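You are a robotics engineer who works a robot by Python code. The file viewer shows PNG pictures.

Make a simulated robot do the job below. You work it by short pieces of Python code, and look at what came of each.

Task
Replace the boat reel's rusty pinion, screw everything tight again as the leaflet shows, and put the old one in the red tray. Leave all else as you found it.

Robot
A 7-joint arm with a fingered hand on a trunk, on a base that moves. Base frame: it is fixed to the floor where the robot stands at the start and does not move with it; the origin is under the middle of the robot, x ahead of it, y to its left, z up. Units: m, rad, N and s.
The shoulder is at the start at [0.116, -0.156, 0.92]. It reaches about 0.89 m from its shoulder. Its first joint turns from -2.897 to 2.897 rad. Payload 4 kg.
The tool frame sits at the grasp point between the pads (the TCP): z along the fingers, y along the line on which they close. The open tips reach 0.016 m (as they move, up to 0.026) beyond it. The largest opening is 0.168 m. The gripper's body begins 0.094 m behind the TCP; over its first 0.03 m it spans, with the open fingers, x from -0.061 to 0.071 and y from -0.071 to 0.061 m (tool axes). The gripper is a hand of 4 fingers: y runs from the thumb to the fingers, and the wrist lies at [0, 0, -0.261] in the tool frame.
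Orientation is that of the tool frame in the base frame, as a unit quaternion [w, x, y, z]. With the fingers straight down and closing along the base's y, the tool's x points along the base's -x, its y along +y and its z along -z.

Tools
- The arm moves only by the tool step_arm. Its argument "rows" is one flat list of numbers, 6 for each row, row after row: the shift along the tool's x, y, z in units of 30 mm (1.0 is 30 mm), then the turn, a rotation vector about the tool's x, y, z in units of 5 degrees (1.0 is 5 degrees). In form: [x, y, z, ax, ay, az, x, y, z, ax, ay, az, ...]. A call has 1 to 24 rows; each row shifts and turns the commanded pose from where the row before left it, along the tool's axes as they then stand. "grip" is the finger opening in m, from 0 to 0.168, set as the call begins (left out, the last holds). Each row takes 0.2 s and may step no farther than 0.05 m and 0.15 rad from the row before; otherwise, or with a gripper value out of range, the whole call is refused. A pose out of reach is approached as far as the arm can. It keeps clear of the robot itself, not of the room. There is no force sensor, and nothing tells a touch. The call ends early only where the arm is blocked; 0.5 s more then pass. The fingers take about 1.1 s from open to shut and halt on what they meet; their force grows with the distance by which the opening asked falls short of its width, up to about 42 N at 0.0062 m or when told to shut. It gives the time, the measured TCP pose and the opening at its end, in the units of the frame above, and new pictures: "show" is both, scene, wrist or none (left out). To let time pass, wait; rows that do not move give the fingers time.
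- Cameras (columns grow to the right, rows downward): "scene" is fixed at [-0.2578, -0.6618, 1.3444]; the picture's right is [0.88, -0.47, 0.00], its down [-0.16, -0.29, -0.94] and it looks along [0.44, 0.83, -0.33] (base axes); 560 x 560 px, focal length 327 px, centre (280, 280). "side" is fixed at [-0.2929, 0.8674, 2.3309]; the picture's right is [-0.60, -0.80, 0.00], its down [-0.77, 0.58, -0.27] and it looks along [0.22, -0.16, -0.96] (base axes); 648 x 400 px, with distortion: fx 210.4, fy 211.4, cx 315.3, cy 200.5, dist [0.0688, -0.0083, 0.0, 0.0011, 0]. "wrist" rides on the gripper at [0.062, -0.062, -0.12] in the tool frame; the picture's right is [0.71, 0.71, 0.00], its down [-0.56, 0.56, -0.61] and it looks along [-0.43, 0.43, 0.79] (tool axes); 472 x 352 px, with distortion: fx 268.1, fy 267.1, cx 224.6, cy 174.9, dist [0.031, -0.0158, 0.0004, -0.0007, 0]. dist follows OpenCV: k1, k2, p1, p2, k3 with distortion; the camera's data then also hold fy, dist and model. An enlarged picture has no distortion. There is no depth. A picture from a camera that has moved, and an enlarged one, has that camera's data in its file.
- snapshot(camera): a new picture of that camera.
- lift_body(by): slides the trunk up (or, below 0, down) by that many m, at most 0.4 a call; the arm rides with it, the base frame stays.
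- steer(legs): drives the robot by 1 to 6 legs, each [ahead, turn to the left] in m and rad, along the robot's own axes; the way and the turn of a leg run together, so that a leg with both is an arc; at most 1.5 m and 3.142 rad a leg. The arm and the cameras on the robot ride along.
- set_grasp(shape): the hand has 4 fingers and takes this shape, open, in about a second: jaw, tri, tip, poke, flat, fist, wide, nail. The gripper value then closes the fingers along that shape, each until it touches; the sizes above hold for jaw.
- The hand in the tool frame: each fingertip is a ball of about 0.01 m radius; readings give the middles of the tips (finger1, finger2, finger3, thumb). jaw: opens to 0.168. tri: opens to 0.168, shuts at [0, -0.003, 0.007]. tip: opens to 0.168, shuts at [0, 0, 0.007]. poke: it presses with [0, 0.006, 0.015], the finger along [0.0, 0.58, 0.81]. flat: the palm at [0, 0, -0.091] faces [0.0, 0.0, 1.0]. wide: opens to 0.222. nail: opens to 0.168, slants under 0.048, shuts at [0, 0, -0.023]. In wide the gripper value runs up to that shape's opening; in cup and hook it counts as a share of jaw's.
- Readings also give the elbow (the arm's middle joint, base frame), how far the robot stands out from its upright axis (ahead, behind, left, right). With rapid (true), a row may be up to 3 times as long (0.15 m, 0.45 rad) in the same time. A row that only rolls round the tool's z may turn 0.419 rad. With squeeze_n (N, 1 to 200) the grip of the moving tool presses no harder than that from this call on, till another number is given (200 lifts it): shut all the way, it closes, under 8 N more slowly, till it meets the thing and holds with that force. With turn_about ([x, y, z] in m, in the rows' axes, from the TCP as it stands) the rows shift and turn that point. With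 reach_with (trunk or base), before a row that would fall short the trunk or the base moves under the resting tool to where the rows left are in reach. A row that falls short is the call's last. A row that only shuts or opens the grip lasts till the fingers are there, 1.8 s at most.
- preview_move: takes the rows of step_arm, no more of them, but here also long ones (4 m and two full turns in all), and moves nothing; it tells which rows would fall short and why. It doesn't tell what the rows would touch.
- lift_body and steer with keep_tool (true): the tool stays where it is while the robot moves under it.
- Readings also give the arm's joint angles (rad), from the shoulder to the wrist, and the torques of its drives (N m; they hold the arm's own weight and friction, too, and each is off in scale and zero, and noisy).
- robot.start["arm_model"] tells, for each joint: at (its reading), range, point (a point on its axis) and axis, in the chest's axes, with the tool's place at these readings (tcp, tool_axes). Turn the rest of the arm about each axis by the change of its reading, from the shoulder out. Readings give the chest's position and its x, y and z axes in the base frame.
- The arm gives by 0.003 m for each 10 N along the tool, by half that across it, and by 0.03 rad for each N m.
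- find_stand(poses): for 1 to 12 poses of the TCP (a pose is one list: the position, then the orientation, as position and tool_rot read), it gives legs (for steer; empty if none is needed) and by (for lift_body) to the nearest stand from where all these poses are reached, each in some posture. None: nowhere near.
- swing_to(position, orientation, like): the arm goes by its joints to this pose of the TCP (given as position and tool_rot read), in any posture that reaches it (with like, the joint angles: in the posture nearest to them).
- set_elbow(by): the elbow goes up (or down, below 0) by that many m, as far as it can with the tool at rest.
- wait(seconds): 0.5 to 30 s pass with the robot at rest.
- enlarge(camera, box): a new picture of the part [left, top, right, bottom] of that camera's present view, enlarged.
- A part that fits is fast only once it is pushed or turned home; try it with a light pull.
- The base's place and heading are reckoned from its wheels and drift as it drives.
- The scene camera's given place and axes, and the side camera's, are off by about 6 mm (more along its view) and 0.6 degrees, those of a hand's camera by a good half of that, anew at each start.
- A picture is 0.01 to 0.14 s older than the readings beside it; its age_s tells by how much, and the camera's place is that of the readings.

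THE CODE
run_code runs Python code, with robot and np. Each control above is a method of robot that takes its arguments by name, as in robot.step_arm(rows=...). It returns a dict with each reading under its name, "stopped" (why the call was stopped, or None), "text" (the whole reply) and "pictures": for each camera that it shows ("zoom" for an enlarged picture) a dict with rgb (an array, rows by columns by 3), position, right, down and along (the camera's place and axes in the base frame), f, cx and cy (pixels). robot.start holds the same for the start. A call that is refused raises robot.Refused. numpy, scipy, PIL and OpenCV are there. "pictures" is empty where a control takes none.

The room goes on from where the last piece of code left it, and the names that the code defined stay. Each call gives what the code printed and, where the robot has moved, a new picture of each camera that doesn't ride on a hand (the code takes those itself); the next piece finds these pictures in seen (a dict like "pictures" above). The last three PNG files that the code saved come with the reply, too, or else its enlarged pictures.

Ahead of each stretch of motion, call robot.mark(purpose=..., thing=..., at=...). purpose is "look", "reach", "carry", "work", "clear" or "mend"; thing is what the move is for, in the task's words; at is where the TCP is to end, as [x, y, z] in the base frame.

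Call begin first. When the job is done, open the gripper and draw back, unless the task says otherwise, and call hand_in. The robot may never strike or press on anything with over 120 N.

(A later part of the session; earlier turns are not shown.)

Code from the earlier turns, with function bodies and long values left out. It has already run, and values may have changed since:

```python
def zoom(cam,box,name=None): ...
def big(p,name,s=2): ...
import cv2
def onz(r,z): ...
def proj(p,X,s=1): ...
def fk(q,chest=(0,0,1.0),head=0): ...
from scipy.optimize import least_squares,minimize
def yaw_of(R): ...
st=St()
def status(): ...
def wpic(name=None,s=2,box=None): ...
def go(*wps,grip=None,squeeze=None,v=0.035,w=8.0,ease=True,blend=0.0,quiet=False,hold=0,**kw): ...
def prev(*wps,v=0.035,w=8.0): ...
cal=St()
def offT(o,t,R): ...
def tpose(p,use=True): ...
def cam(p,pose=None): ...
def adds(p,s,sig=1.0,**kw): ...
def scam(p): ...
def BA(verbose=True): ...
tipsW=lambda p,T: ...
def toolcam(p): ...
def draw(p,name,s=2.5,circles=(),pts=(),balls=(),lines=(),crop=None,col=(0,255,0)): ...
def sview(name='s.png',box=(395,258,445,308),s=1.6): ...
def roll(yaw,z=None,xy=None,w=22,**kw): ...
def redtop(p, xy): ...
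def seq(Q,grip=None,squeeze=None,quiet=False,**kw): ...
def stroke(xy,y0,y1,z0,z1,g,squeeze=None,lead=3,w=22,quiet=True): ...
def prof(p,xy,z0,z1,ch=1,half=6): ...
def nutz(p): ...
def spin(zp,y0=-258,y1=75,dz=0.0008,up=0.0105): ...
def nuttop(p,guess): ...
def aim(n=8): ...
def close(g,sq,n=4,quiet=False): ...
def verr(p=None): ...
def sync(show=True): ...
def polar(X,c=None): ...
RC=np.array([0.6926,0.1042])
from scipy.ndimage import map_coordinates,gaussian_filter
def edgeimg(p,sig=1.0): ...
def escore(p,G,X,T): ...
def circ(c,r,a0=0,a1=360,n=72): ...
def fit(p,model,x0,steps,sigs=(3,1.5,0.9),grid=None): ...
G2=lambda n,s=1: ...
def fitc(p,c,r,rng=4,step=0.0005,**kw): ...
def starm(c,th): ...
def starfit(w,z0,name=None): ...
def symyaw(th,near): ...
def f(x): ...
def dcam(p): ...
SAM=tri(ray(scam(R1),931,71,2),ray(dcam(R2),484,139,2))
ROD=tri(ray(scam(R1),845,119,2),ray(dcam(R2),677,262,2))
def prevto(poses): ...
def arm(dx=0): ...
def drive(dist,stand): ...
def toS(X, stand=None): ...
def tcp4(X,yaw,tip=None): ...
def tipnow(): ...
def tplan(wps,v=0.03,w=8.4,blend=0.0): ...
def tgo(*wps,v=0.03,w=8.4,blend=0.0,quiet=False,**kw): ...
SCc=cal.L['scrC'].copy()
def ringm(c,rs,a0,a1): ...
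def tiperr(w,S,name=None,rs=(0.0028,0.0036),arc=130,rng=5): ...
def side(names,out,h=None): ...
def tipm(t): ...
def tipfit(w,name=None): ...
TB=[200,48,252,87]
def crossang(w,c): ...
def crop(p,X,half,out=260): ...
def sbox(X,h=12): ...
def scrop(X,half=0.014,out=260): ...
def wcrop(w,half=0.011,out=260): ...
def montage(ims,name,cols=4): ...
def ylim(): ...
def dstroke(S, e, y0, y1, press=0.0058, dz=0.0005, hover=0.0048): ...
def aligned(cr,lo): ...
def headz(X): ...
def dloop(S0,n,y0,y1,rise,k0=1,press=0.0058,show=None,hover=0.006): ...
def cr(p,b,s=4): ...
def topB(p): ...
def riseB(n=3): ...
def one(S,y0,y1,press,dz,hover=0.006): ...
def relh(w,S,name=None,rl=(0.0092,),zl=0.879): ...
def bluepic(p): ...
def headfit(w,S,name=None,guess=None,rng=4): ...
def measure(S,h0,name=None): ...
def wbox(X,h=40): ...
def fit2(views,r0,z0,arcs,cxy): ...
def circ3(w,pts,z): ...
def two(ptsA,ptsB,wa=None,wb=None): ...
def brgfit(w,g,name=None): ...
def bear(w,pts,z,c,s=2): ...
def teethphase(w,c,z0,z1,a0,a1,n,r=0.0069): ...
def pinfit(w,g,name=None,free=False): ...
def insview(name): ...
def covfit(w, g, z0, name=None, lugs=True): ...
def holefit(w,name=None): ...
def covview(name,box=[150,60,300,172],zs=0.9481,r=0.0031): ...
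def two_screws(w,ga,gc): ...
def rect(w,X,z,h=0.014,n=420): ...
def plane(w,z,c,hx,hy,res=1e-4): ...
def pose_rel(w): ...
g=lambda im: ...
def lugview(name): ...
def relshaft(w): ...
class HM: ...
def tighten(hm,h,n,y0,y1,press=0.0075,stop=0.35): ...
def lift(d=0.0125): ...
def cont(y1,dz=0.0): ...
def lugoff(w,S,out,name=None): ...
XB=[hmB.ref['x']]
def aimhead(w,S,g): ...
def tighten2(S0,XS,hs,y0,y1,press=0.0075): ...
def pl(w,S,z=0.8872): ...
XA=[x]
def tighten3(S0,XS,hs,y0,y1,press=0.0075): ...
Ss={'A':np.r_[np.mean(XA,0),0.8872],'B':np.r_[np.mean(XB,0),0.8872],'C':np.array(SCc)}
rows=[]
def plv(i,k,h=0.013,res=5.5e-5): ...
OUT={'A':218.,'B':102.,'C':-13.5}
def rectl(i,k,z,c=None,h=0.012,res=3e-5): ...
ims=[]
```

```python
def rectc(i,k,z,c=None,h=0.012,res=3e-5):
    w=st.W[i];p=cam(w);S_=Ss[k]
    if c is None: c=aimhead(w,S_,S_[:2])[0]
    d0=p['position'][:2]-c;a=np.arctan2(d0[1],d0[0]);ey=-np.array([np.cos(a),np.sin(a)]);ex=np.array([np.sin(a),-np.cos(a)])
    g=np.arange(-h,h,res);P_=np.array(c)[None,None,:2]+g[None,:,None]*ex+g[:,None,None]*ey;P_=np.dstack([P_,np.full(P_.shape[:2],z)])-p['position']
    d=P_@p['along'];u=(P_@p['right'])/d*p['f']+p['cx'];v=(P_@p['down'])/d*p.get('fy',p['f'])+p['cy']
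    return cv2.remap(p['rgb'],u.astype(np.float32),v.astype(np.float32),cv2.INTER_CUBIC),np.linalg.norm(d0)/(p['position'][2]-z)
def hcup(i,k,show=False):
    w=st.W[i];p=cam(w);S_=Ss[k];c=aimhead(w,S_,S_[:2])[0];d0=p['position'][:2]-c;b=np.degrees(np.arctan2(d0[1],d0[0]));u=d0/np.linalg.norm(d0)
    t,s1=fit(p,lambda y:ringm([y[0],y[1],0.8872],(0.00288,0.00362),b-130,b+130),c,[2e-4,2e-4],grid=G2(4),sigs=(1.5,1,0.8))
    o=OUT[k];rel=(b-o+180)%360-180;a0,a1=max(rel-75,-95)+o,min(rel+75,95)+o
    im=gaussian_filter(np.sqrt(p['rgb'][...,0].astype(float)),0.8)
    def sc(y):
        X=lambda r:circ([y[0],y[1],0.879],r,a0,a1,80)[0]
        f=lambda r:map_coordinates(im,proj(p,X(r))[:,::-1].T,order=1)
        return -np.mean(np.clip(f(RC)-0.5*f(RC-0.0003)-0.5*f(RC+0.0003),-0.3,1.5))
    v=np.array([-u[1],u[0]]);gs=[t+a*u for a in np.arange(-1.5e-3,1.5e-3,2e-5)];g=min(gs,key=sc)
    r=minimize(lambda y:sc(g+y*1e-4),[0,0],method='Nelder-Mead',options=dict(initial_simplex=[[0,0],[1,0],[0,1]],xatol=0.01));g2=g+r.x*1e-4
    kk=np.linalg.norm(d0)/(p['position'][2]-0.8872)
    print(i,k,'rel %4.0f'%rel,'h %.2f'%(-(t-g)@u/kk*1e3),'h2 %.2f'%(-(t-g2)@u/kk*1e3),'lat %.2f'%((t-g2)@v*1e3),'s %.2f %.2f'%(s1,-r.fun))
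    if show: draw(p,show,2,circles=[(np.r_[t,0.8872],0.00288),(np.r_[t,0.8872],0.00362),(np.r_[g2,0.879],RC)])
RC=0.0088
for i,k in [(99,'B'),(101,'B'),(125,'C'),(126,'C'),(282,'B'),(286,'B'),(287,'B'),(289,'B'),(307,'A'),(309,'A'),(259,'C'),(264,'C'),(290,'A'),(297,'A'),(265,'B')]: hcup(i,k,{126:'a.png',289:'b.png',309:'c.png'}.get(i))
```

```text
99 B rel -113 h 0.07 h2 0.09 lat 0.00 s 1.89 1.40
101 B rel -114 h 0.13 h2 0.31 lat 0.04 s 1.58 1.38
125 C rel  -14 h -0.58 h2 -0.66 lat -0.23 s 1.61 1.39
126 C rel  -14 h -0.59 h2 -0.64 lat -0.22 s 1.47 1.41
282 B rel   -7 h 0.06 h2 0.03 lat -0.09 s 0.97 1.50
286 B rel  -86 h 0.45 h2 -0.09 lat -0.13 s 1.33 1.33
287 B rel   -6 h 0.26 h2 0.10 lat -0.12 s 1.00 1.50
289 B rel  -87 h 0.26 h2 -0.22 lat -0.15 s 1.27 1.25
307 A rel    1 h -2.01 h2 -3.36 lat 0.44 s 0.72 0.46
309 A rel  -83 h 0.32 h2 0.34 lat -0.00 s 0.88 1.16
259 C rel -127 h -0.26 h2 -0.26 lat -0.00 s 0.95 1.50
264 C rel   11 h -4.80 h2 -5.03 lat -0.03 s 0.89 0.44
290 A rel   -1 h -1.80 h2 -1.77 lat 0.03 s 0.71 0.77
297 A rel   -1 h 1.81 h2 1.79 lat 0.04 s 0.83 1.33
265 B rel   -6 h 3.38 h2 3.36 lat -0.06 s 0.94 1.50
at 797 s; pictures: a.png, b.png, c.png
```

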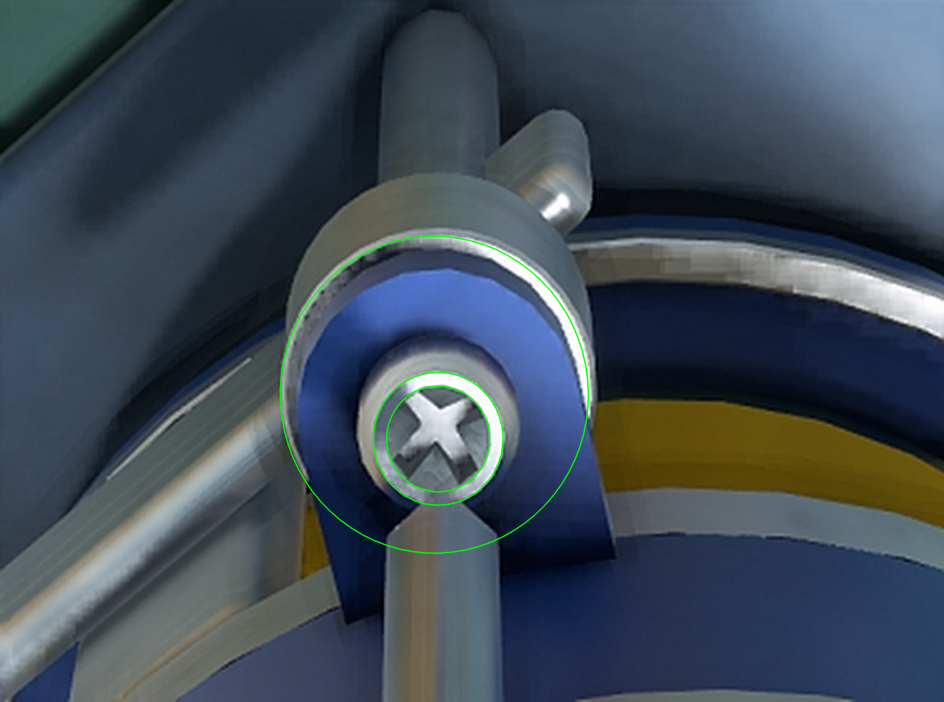

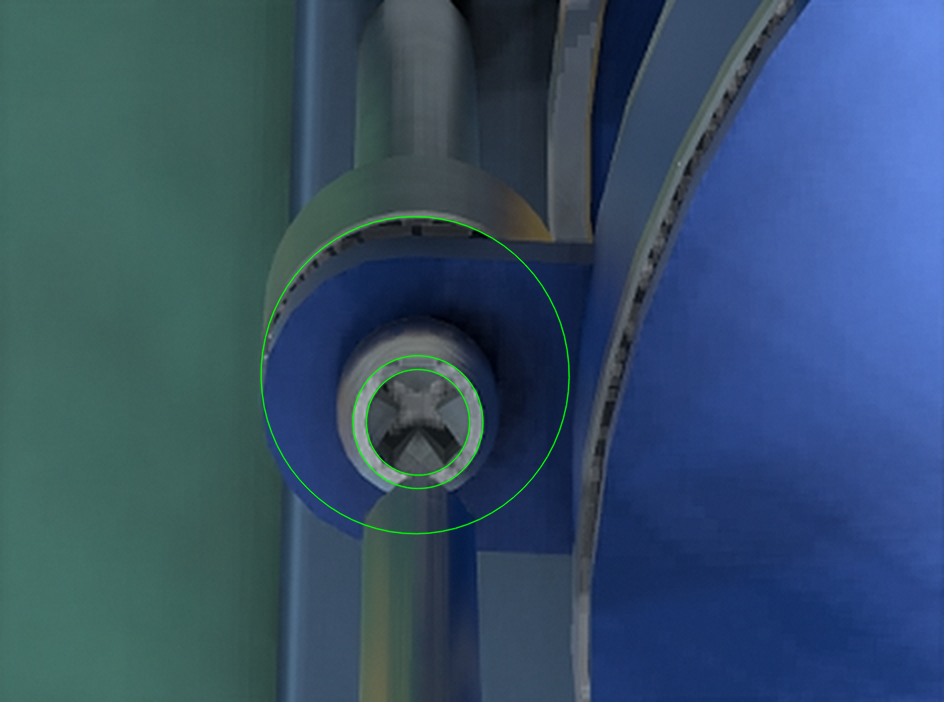

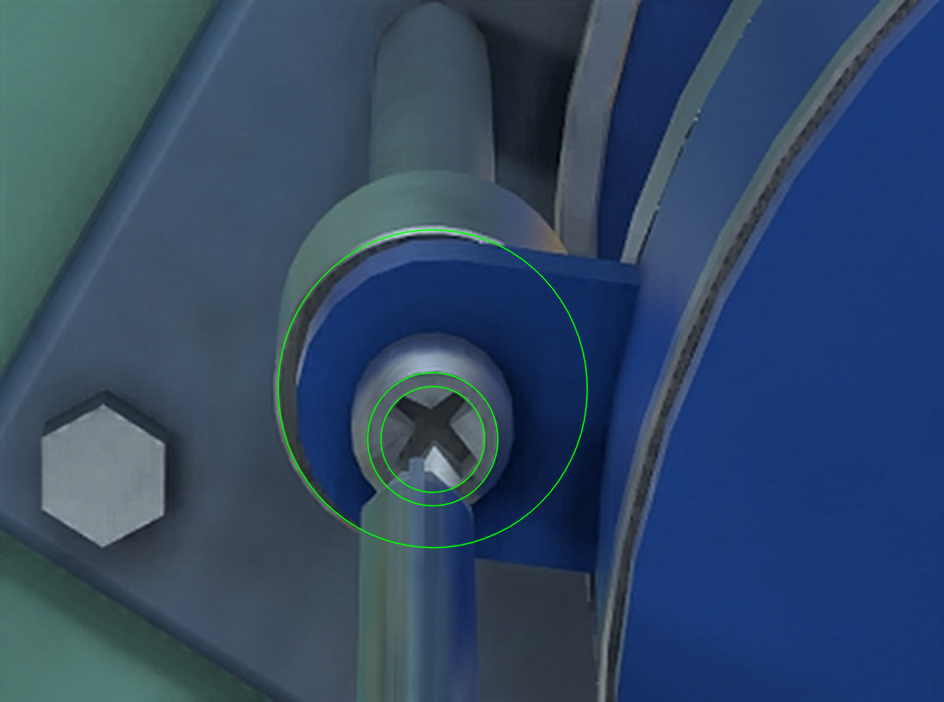

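```python
def hcup2(i,k,show=False,ZB=0.869,RB=0.009):
    w=st.W[i];p=cam(w);S_=Ss[k];c=aimhead(w,S_,S_[:2])[0];d0=p['position'][:2]-c;b=np.degrees(np.arctan2(d0[1],d0[0]));u=d0/np.linalg.norm(d0);v=np.array([-u[1],u[0]])
    kk=np.linalg.norm(d0)/(p['position'][2]-0.8872)
    t,s1=fit(p,lambda y:ringm([y[0],y[1],0.8872],(0.00288,0.00362),b-130,b+130),c,[1.5e-4,1.5e-4],grid=G2(2),sigs=(1.2,0.8))
    hb,s3=fit(bluepic(p),lambda y:ringm([y[0],y[1],0.8837],(0.0045,),b-85,b+85),c,[1.5e-4,1.5e-4],grid=G2(2),sigs=(1.2,0.8))
    o=OUT[k];rel=(b-o+180)%360-180;a0,a1=max(rel-85,-115)+o,min(rel+85,115)+o
    g,s2=fit(p,lambda y:ringm([y[0],y[1],ZB],(RB,),a0,a1),c,[1.5e-4,1.5e-4],grid=G2(4),sigs=(1.5,1,0.8))
    print(i,k,'rel %4.0f'%rel,'top %.2f'%(-(t-g)@u/kk*1e3),'bot %.2f'%(-(hb-g)@u/kk*1e3),'lat %.2f %.2f'%((t-g)@v*1e3,(hb-g)@v*1e3),'s %.2f %.2f %.2f'%(s1,s3,s2))
    if show: draw(p,show,2,circles=[(np.r_[t,0.8872],0.00288),(np.r_[hb,0.8837],0.0045,(255,0,0)),(np.r_[g,ZB],RB)])
for i,k in [(99,'B'),(101,'B'),(125,'C'),(126,'C'),(282,'B'),(286,'B'),(287,'B'),(289,'B'),(307,'A'),(309,'A'),(259,'C'),(264,'C'),(290,'A'),(297,'A'),(265,'B')]: hcup2(i,k,{126:'a.png',287:'b.png',264:'c.png'}.get(i))
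```

```text
99 B rel -113 top 1.28 bot 3.75 lat 0.08 0.20 s 1.89 1.50 0.66
101 B rel -114 top 1.24 bot 3.65 lat 0.04 0.16 s 1.58 1.51 0.64
125 C rel  -14 top 1.18 bot 3.32 lat -0.00 0.05 s 1.61 1.77 1.31
126 C rel  -14 top 1.33 bot 3.33 lat 0.02 0.07 s 1.47 1.80 1.31
282 B rel   -7 top 1.39 bot 3.50 lat 0.02 -0.08 s 0.97 1.67 1.20
286 B rel  -86 top 1.36 bot 3.54 lat 0.02 0.09 s 1.33 1.45 0.70
287 B rel   -6 top 1.41 bot 3.47 lat -0.04 -0.12 s 1.00 1.68 1.20
289 B rel  -87 top 1.28 bot 3.52 lat -0.00 0.10 s 1.27 1.45 0.69
307 A rel    1 top 1.21 bot 3.76 lat 0.03 0.02 s 0.78 1.66 1.05
309 A rel  -83 top 1.51 bot 3.89 lat -0.00 0.02 s 0.88 1.27 0.90
259 C rel -127 top 1.33 bot 0.24 lat 0.02 -0.09 s 0.95 1.22 0.95
264 C rel   11 top 1.26 bot 0.65 lat -0.01 0.00 s 0.97 1.76 1.11
290 A rel   -1 top -6.62 bot -4.30 lat 0.06 0.06 s 0.82 1.48 1.40
297 A rel   -1 top 2.97 bot 5.45 lat 0.04 0.03 s 0.83 1.58 1.03
265 B rel   -6 top -0.21 bot -1.24 lat -0.91 -0.91 s 0.94 1.63 0.56
at 797 s; pictures: a.png, b.png, c.png
```

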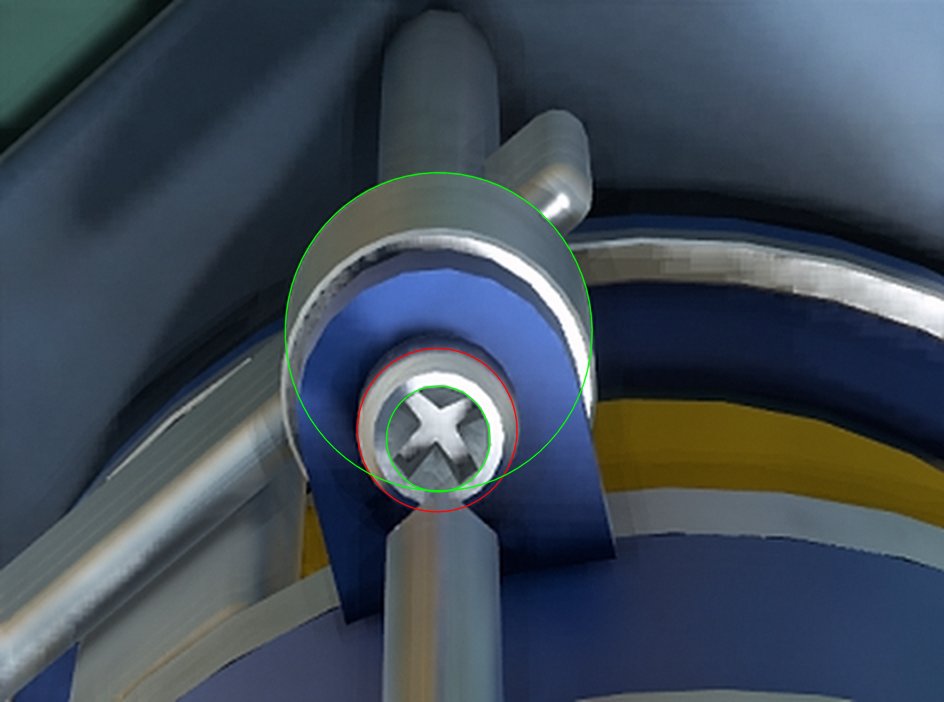

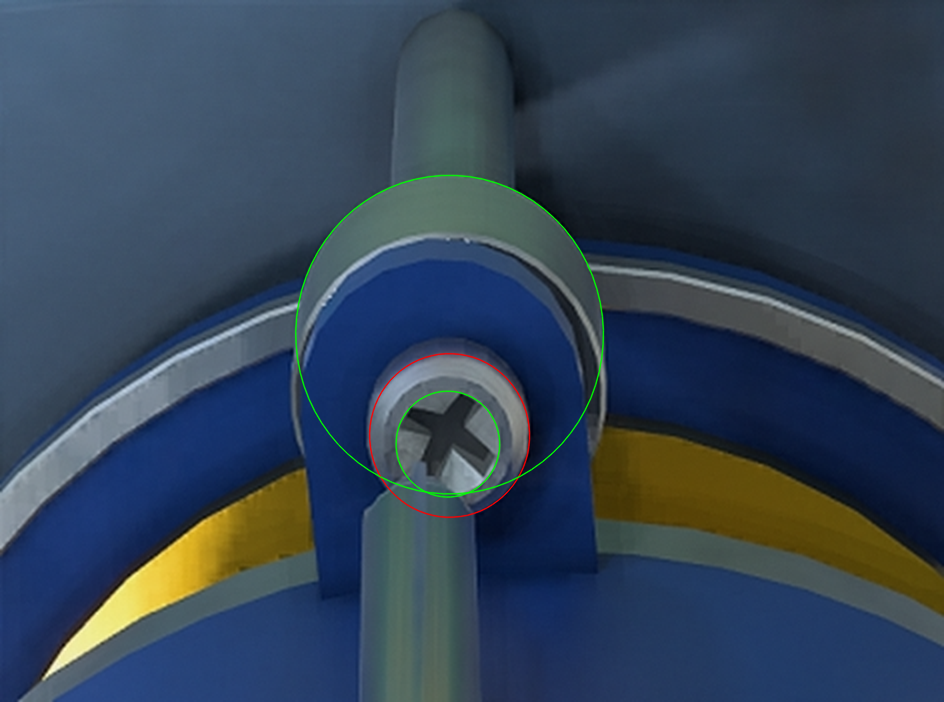

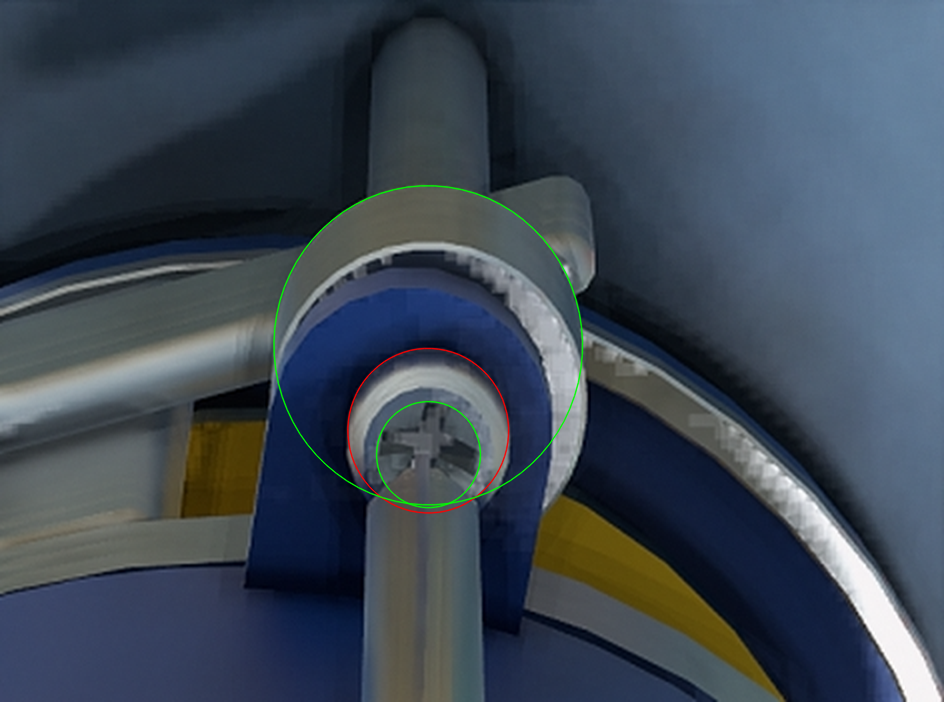

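```python
sync(False);YM=cal.L['yhole']
robot.mark(purpose='carry',thing='screwdriver',at=[float(YM[0]),float(YM[1]),0.9525])
c=st.p.copy()
wps=[(c[0]-0.001,c[1]-0.002,1.075,-172),(0.86,-0.12,1.085,-122),(0.916,-0.25,1.055,-111)]
try: prev(*wps,blend=0.02)
except Exception as ex: print(ex)
```

```text
prev() got an unexpected keyword argument 'blend'
at 797 s; pictures: scene, side
```

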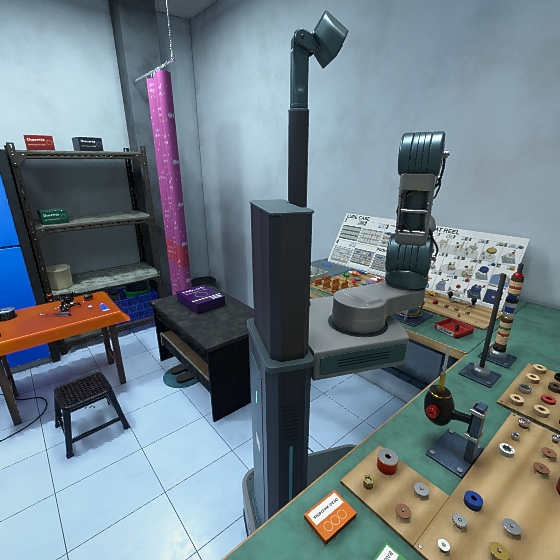

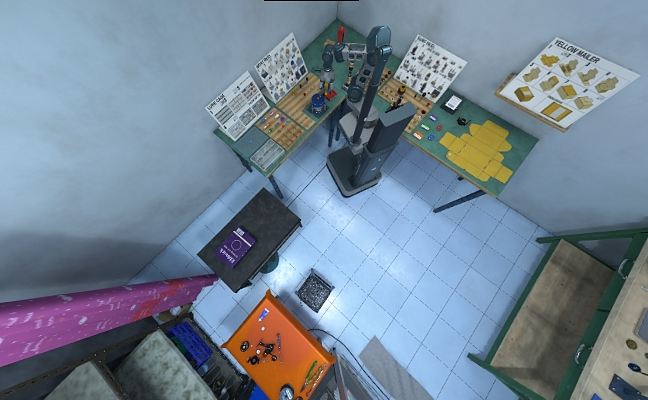

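```python
prev(*wps);status()
for i in list(range(141,150))+list(range(236,245)): p=st.W[i];print(i,p['stand'],np.round(p['cp'],3),round(yaw_of(p['cR'])),p['q'])
```

```text
every row is in reach
fingertips at the last pose, as now bent (base frame): [[0.924, -0.231, 1.049], [0.934, -0.257, 1.049], [0.909, -0.268, 1.049], [0.897, -0.242, 1.05]]
t797.3 p [0.6418 0.0642 1.0348] err mm [-1.4 -1.  -0.6] yaw -179.7 rerr deg [-0.46  0.11  0.34] grip 0.028 
   q [-0.213, -0.628, -0.38, 2.299, 0.01, 1.227, 2.194] tau [0.39, 0.45, -4.35, -7.04, -0.08, -0.14, 0.04] chest [0.2431, -0.0526, 1.1041]
141 3 [0.752 0.09  1.039] 78 [-1.243, 1.019, 0.194, 1.698, -0.009, 1.25, -2.908]
142 4 [ 1.07  -0.285  1.055] -111 [-0.058, 0.141, 0.707, 0.869, 0.384, 1.564, -0.302]
143 4 [ 1.096 -0.343  1.023] -111 [0.159, 0.005, 1.004, 0.461, -0.035, 1.679, 0.035]
144 4 [ 1.096 -0.342  1.005] -111 [0.154, 0.028, 0.955, 0.613, -0.136, 1.576, 0.12]
145 4 [ 1.096 -0.342  0.952] -111 [-0.101, 0.431, 1.166, 0.403, -0.66, 1.576, 0.496]
146 4 [ 1.096 -0.342  0.953] -111 [-0.103, 0.433, 1.166, 0.4, -0.661, 1.576, 0.497]
147 4 [ 1.066 -0.28   1.035] -111 [0.129, -0.063, 0.627, 1.072, 0.033, 1.442, 0.066]
148 5 [ 0.8  -0.03  1.01] -10 [0.119, -0.586, 0.157, 1.847, 0.019, 1.14, -1.154]
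149 5 [0.693 0.104 0.975] 57 [0.019, -0.958, 0.058, 2.103, 0.002, 0.986, -1.829]
236 6 [ 1.074 -0.279  1.032] -111 [0.154, -0.093, 0.627, 1.08, 0.019, 1.436, 0.084]
237 6 [ 1.074 -0.279  1.032] -111 [0.154, -0.093, 0.627, 1.08, 0.019, 1.436, 0.084]
238 6 [ 1.099 -0.339  0.953] -111 [0.136, 0.031, 0.895, 0.89, 0.012, 1.358, -0.017]
239 6 [ 1.098 -0.341  0.953] -111 [0.136, 0.031, 0.894, 0.892, 0.014, 1.358, -0.019]
240 6 [ 1.098 -0.341  1.025] -111 [0.147, 0.026, 0.929, 0.578, -0.045, 1.635, 0.035]
241 7 [ 0.906 -0.245  1.055] -111 [0.093, -0.016, 0.6, 1.04, 0.04, 1.503, 0.047]
242 7 [ 0.8  -0.01  1.08] -5 [0.049, -0.529, 0.101, 1.663, -0.005, 1.377, -1.208]
243 7 [ 0.8  -0.01  1.08] -5 [0.049, -0.529, 0.101, 1.663, -0.005, 1.377, -1.208]
244 7 [0.751 0.089 1.046] 85 [0.073, -0.878, 0.115, 1.768, 0.003, 1.255, -2.456]
at 797 s; pictures: scene, side
```

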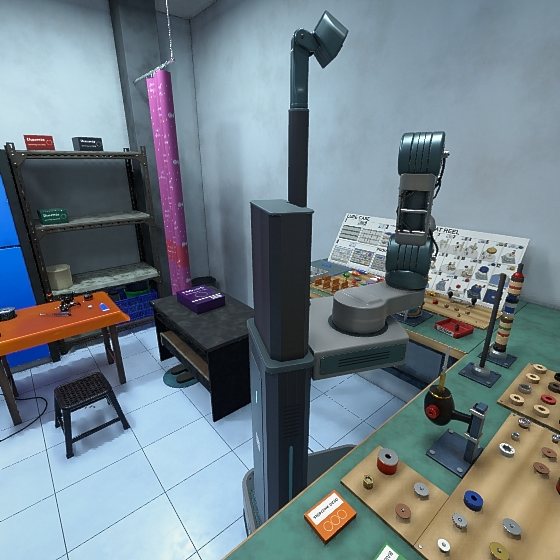

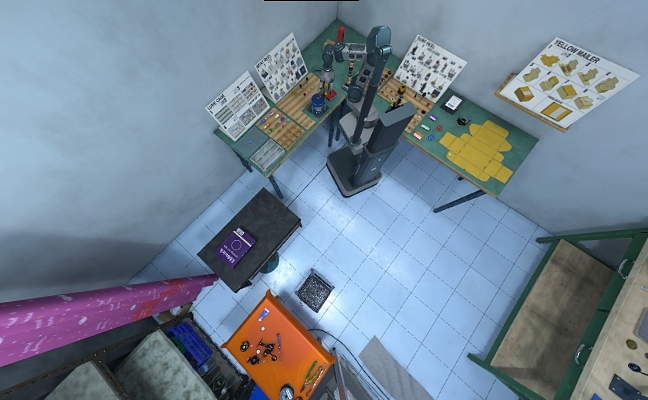

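```python
go(*wps,blend=0.02);arm(0.155);print(st.r['robot x, y, heading'],st.r['chest axes'][0])
w=wpic('a.png',2)
```

```text
t801.0 p [ 0.9171 -0.2494  1.0539] err mm [ 1.1  0.6 -1.1] yaw -110.9 rerr deg [-0.06  0.09  0.06] grip 0.0281 
   q [0.255, -0.236, 0.686, 0.901, 0.07, 1.557, 0.073] tau [0.71, -0.35, -17.28, -7.08, 0.13, -0.05, 0.03] chest [0.2432, -0.0527, 1.1042]
J2 [ 0.6028 -0.1689  1.1043] elbow [ 0.792  -0.2114  1.2844] wrist [ 1.0707 -0.2793  1.3157] J2-rod 0.089 J2-sample 0.114
[0.241, -0.0501, -0.202] [0.9797, -0.2003, -0.0001]
at 801 s; pictures: scene, side, a.png
```

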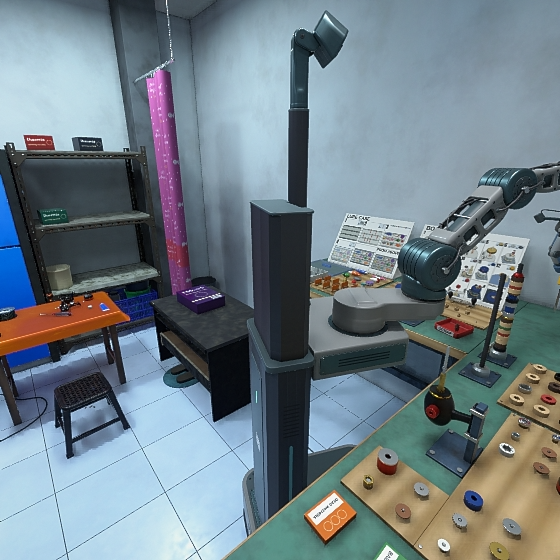

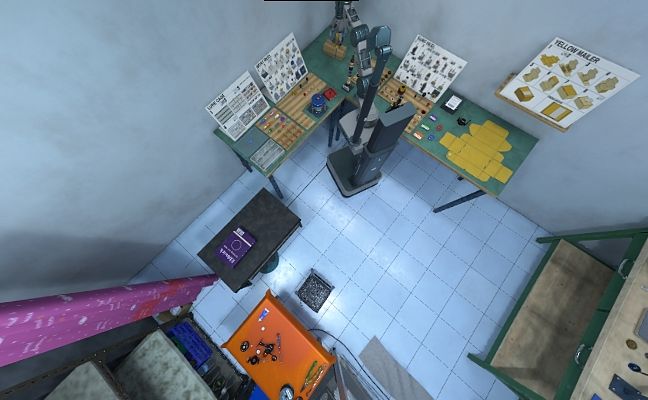

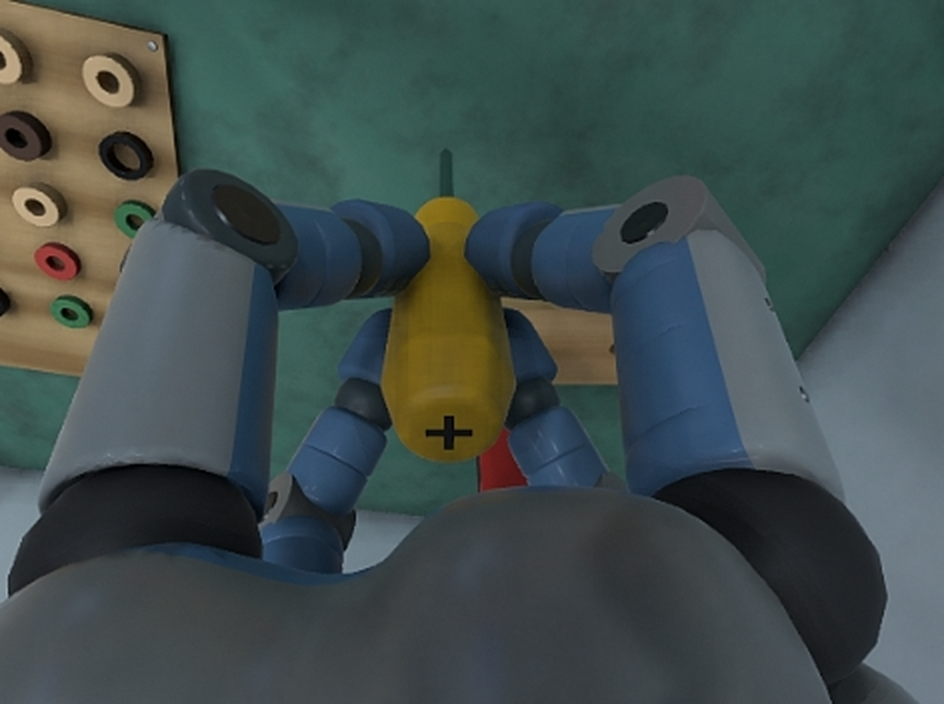

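```python
print(ROD,SAM)
h=np.arctan2(st.r['chest axes'][0][1],st.r['chest axes'][0][0]);c0=np.array(st.r['chest position'])
for q in [st.W[236]['q'],st.W[143]['q'],st.r['joint angles']]:
    P_=fk(np.array(q),c0+0.156*np.array([np.cos(h),np.sin(h),0]),h)[2];print(q[0],P_[2],[round(float(np.linalg.norm(P_[2][:2]-a[0][:2])),3) for a in (ROD,SAM)])
sview('a.png',(380,200,560,400),4)
```

```text
(array([ 0.5732, -0.2529,  1.0916]), [0.0006898448041609655, 0.0006898448041608075]) (array([ 0.7008, -0.2266,  1.0904]), [0.0007923167984320335, 0.0007923167984316798])
0.154 [ 0.6104 -0.1537  1.1043] [0.106, 0.116]
0.159 [ 0.6101 -0.1545  1.1043] [0.105, 0.116]
0.255 [ 0.6038 -0.1691  1.1043] [0.089, 0.113]
at 801 s; pictures: none, as the robot has not moved
```

```python
p=robot.enlarge(camera='scene',box=[380,200,560,400])['pictures']['zoom']
P_=fk(np.array(st.r['joint angles']),c0,h)[2];J2=P_[2]
draw(p,'a.png',1.6,circles=[(J2+[0,0,dz],0.06) for dz in (-0.12,-0.08,0)],pts=[J2])
```

```text
at 801 s; pictures: a.png
```

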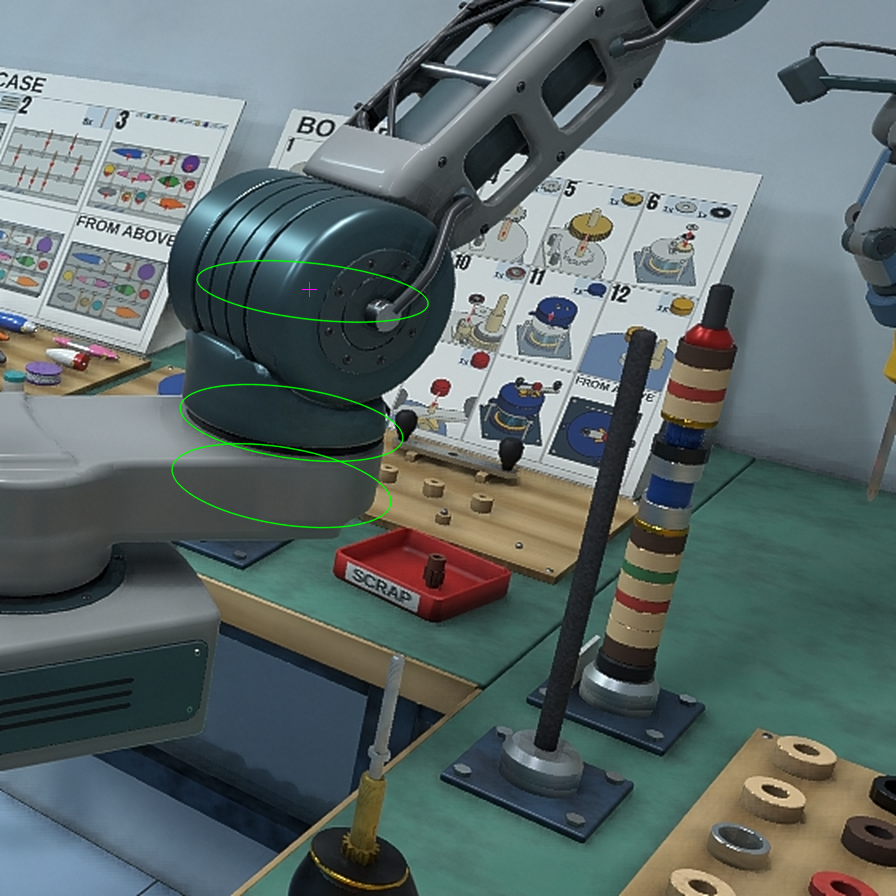

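```python
for q in [st.W[236]['q'],st.r['joint angles']]:
    P_=fk(np.array(q),c0+0.154*np.array([np.cos(h),np.sin(h),0]),h)[2];print(np.round(P_[:4],3).tolist())
    a,b=P_[0][:2],P_[2][:2];t=np.clip((ROD[0][:2]-a)@(b-a)/((b-a)@(b-a)),0,1);print(t,np.linalg.norm(a+t*(b-a)-ROD[0][:2]),np.linalg.norm(a-ROD[0][:2]))
```

```text
[[0.453, -0.096, 0.945], [0.608, -0.153, 1.025], [0.608, -0.153, 1.104], [0.785, -0.201, 1.296]]
1.0 0.10563376797747656 0.1980913696423534
[[0.453, -0.096, 0.945], [0.602, -0.169, 1.025], [0.602, -0.169, 1.104], [0.791, -0.211, 1.284]]
1.0 0.08892409495821692 0.1980913696423534
at 801 s; pictures: none, as the robot has not moved
```

```python
drive(0.154,8);cal.off[8]=np.zeros(3);st.yaw=float(round(yaw_of(st.R)));print(st.yaw,st.p);arm()
w=wpic('a.png',2);w=wpic('b.png',2,box=(170,30,290,120))
```

```text
yaw change 0.07 heading -0.202 [0.3921, -0.0845, -0.2] [0.3921, -0.0826, 1.1046] [0.9801, -0.1984, 0.0007]
aim - record mm [ 1.  -0.4 -1.4]
t802.4 p [ 1.0658 -0.2778  1.0567] err mm [-1.   0.4  1.4] yaw -110.9 rerr deg [0.   0.   0.13] grip 0.0281 
   q [0.253, -0.232, 0.682, 0.902, 0.075, 1.557, 0.068] tau [0.94, -0.38, -16.59, -6.81, -0.09, -0.07, 0.04] chest [0.3921, -0.0826, 1.1046]
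-111.0 [ 1.0668 -0.2782  1.0553]
J2 [ 0.6001 -0.1671  1.1047] elbow [ 0.7887 -0.2094  1.2856] wrist [ 1.0671 -0.2776  1.3178] J2-rod 0.090 J2-sample 0.117
at 802 s; pictures: scene, side, a.png, b.png
```

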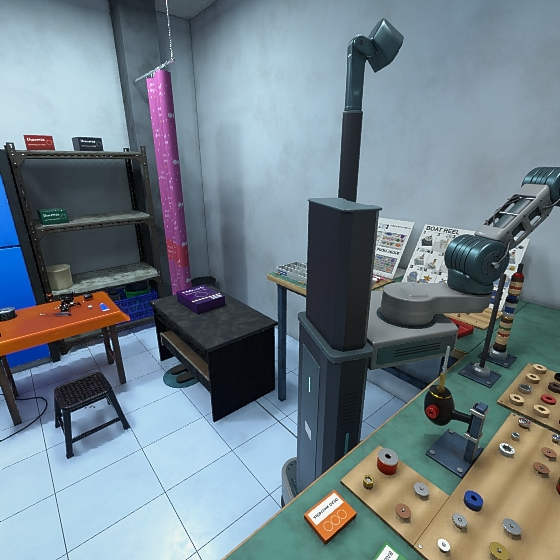

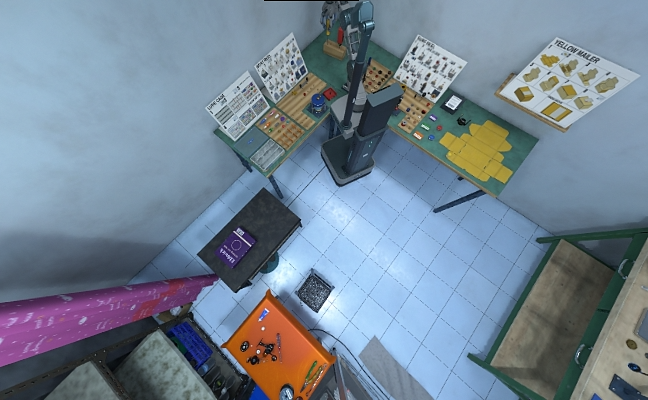

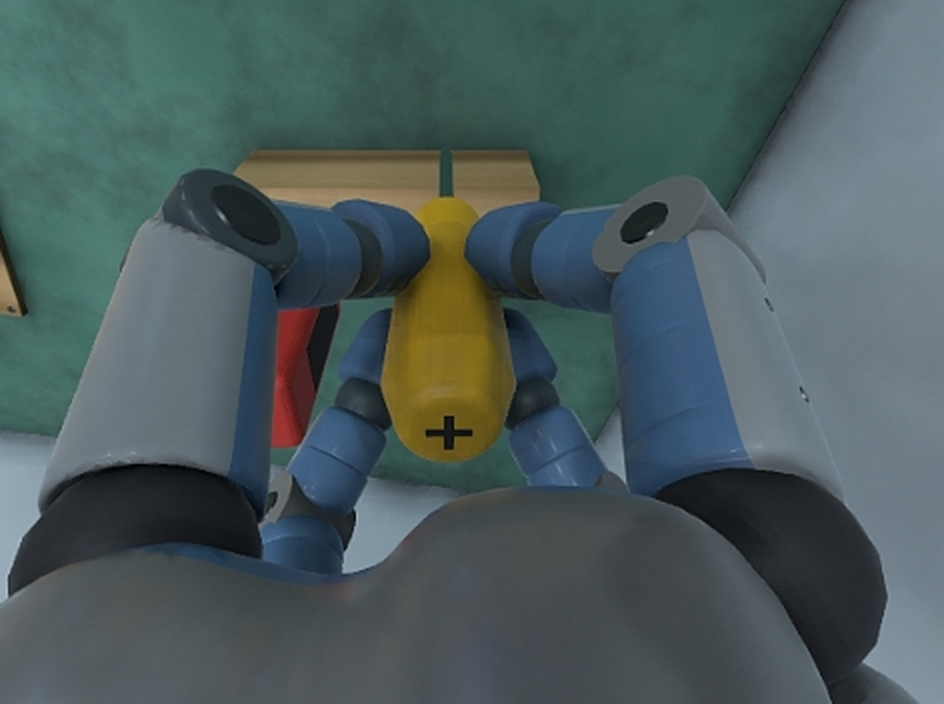

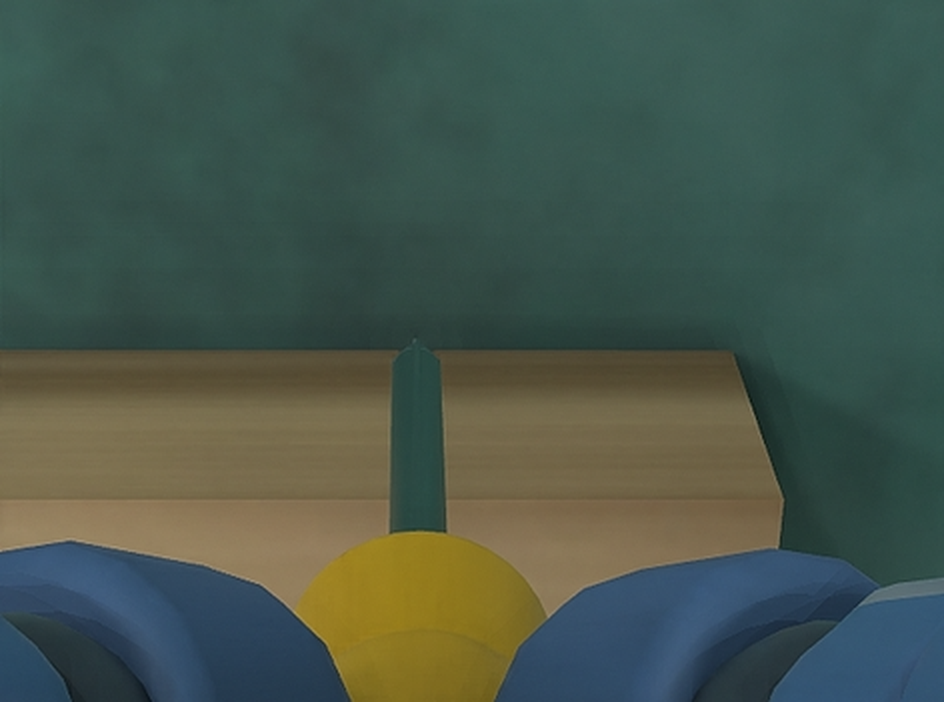

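```python
T=tcp4(YM+[0,0,0.008],-111);print(T)
prev((1.088,-0.328,1.031,-111),T,(T[0],T[1],0.9525,-111))
```

```text
[   1.0959   -0.3428    1.0223 -111.    ]
every row is in reach
fingertips at the last pose, as now bent (base frame): [[1.103, -0.324, 0.947], [1.114, -0.35, 0.947], [1.09, -0.361, 0.947], [1.077, -0.335, 0.948]]
at 802 s; pictures: scene, side
```

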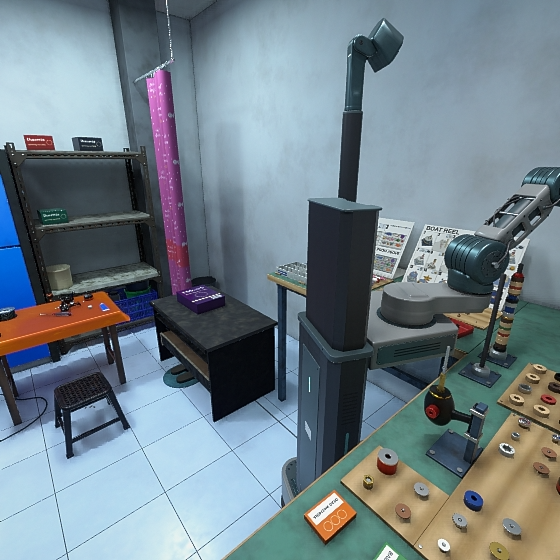

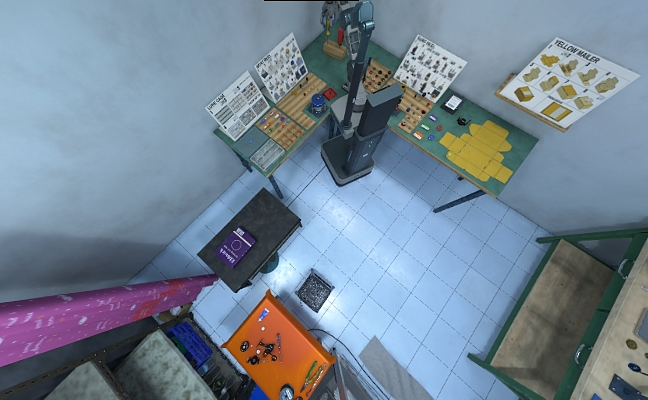

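```python
go((1.088,-0.328,1.031,-111),T,blend=0.008,v=0.025);arm()
w=wpic(box=TB);draw(cam(w),'a.png',2,pts=[YM]);big(st.W[143],'b.png',2)
```

```text
t804.1 p [ 1.0958 -0.341   1.0207] err mm [-0.1  1.8 -1.6] yaw -110.9 rerr deg [-0.09 -0.06  0.13] grip 0.0281 
   q [0.215, -0.068, 1.119, 0.246, -0.009, 1.777, 0.024] tau [0.73, -0.11, -19.78, -6.65, -0.09, -0.04, 0.1] chest [0.3907, -0.0835, 1.1059]
J2 [ 0.6014 -0.1623  1.106 ] elbow [ 0.838  -0.2479  1.1881] wrist [ 1.0949 -0.3401  1.2818] J2-rod 0.095 J2-sample 0.118
at 804 s; pictures: scene, side, a.png, b.png
```

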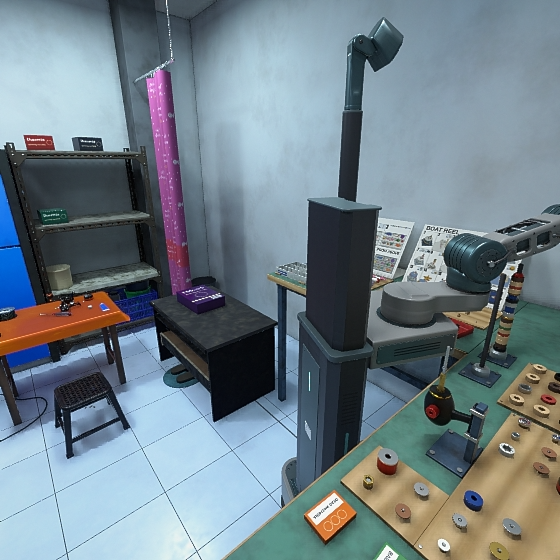

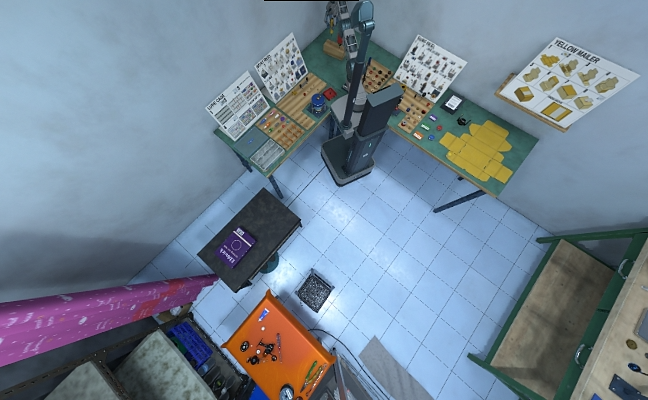

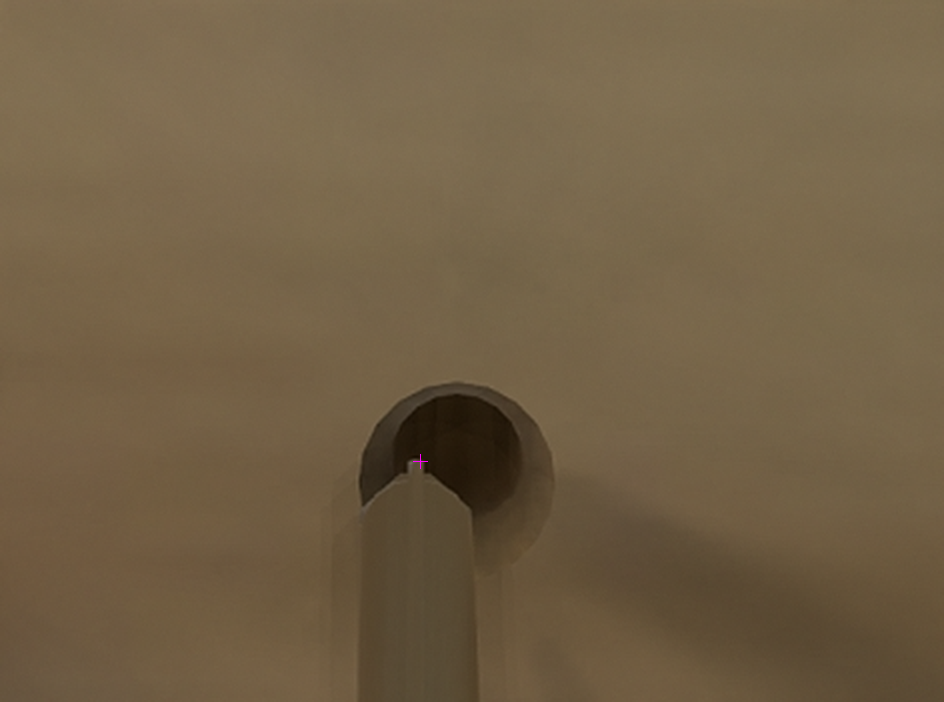

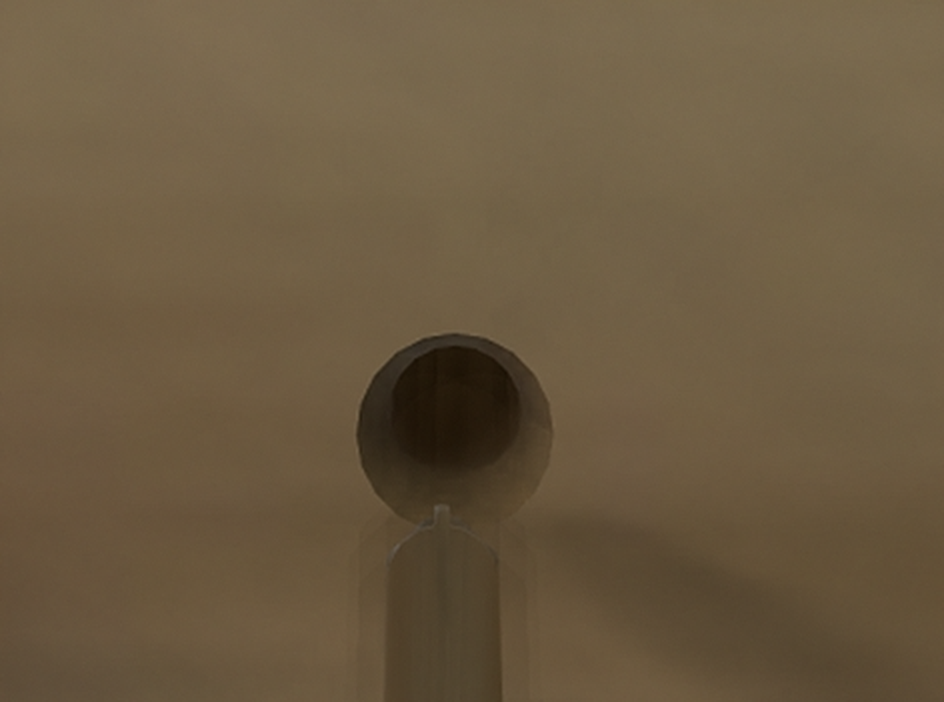

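```python
p=sview('a.png',(450,200,560,330),1.8);p2=zoom('side',(320,20,400,110));big(p2,'b.png',1.5)
def segd(a,b,x):
    t=np.clip((x-a)@(b-a)/((b-a)@(b-a)),0,1);return a+t*(b-a)-x
for q,c in [(st.r['joint angles'],st.r['chest position']),(st.W[143]['q'],[0.396,-0.083,1.1045]),(st.W[145]['q'],[0.396,-0.083,1.1045]),(st.W[239]['q'],[0.404,-0.083,1.1045])]:
    P_=fk(np.array(q),np.array(c),h)[2];print(np.round(segd(P_[2],P_[3],SAM[0]),3),P_[3])
hc=onz(cam(w),*((np.array([456.,479.])+0.5)/2-0.5),YM[2]) if False else None
```

```text
[-0.006  0.03   0.048] [ 0.8377 -0.2487  1.1881]
[-0.01   0.042  0.054] [ 0.8347 -0.2396  1.215 ]
[0.019 0.056 0.046] [ 0.8398 -0.2411  1.1748]
[-0.016  0.051  0.056] [ 0.8311 -0.2318  1.2408]
at 804 s; pictures: a.png, b.png
```

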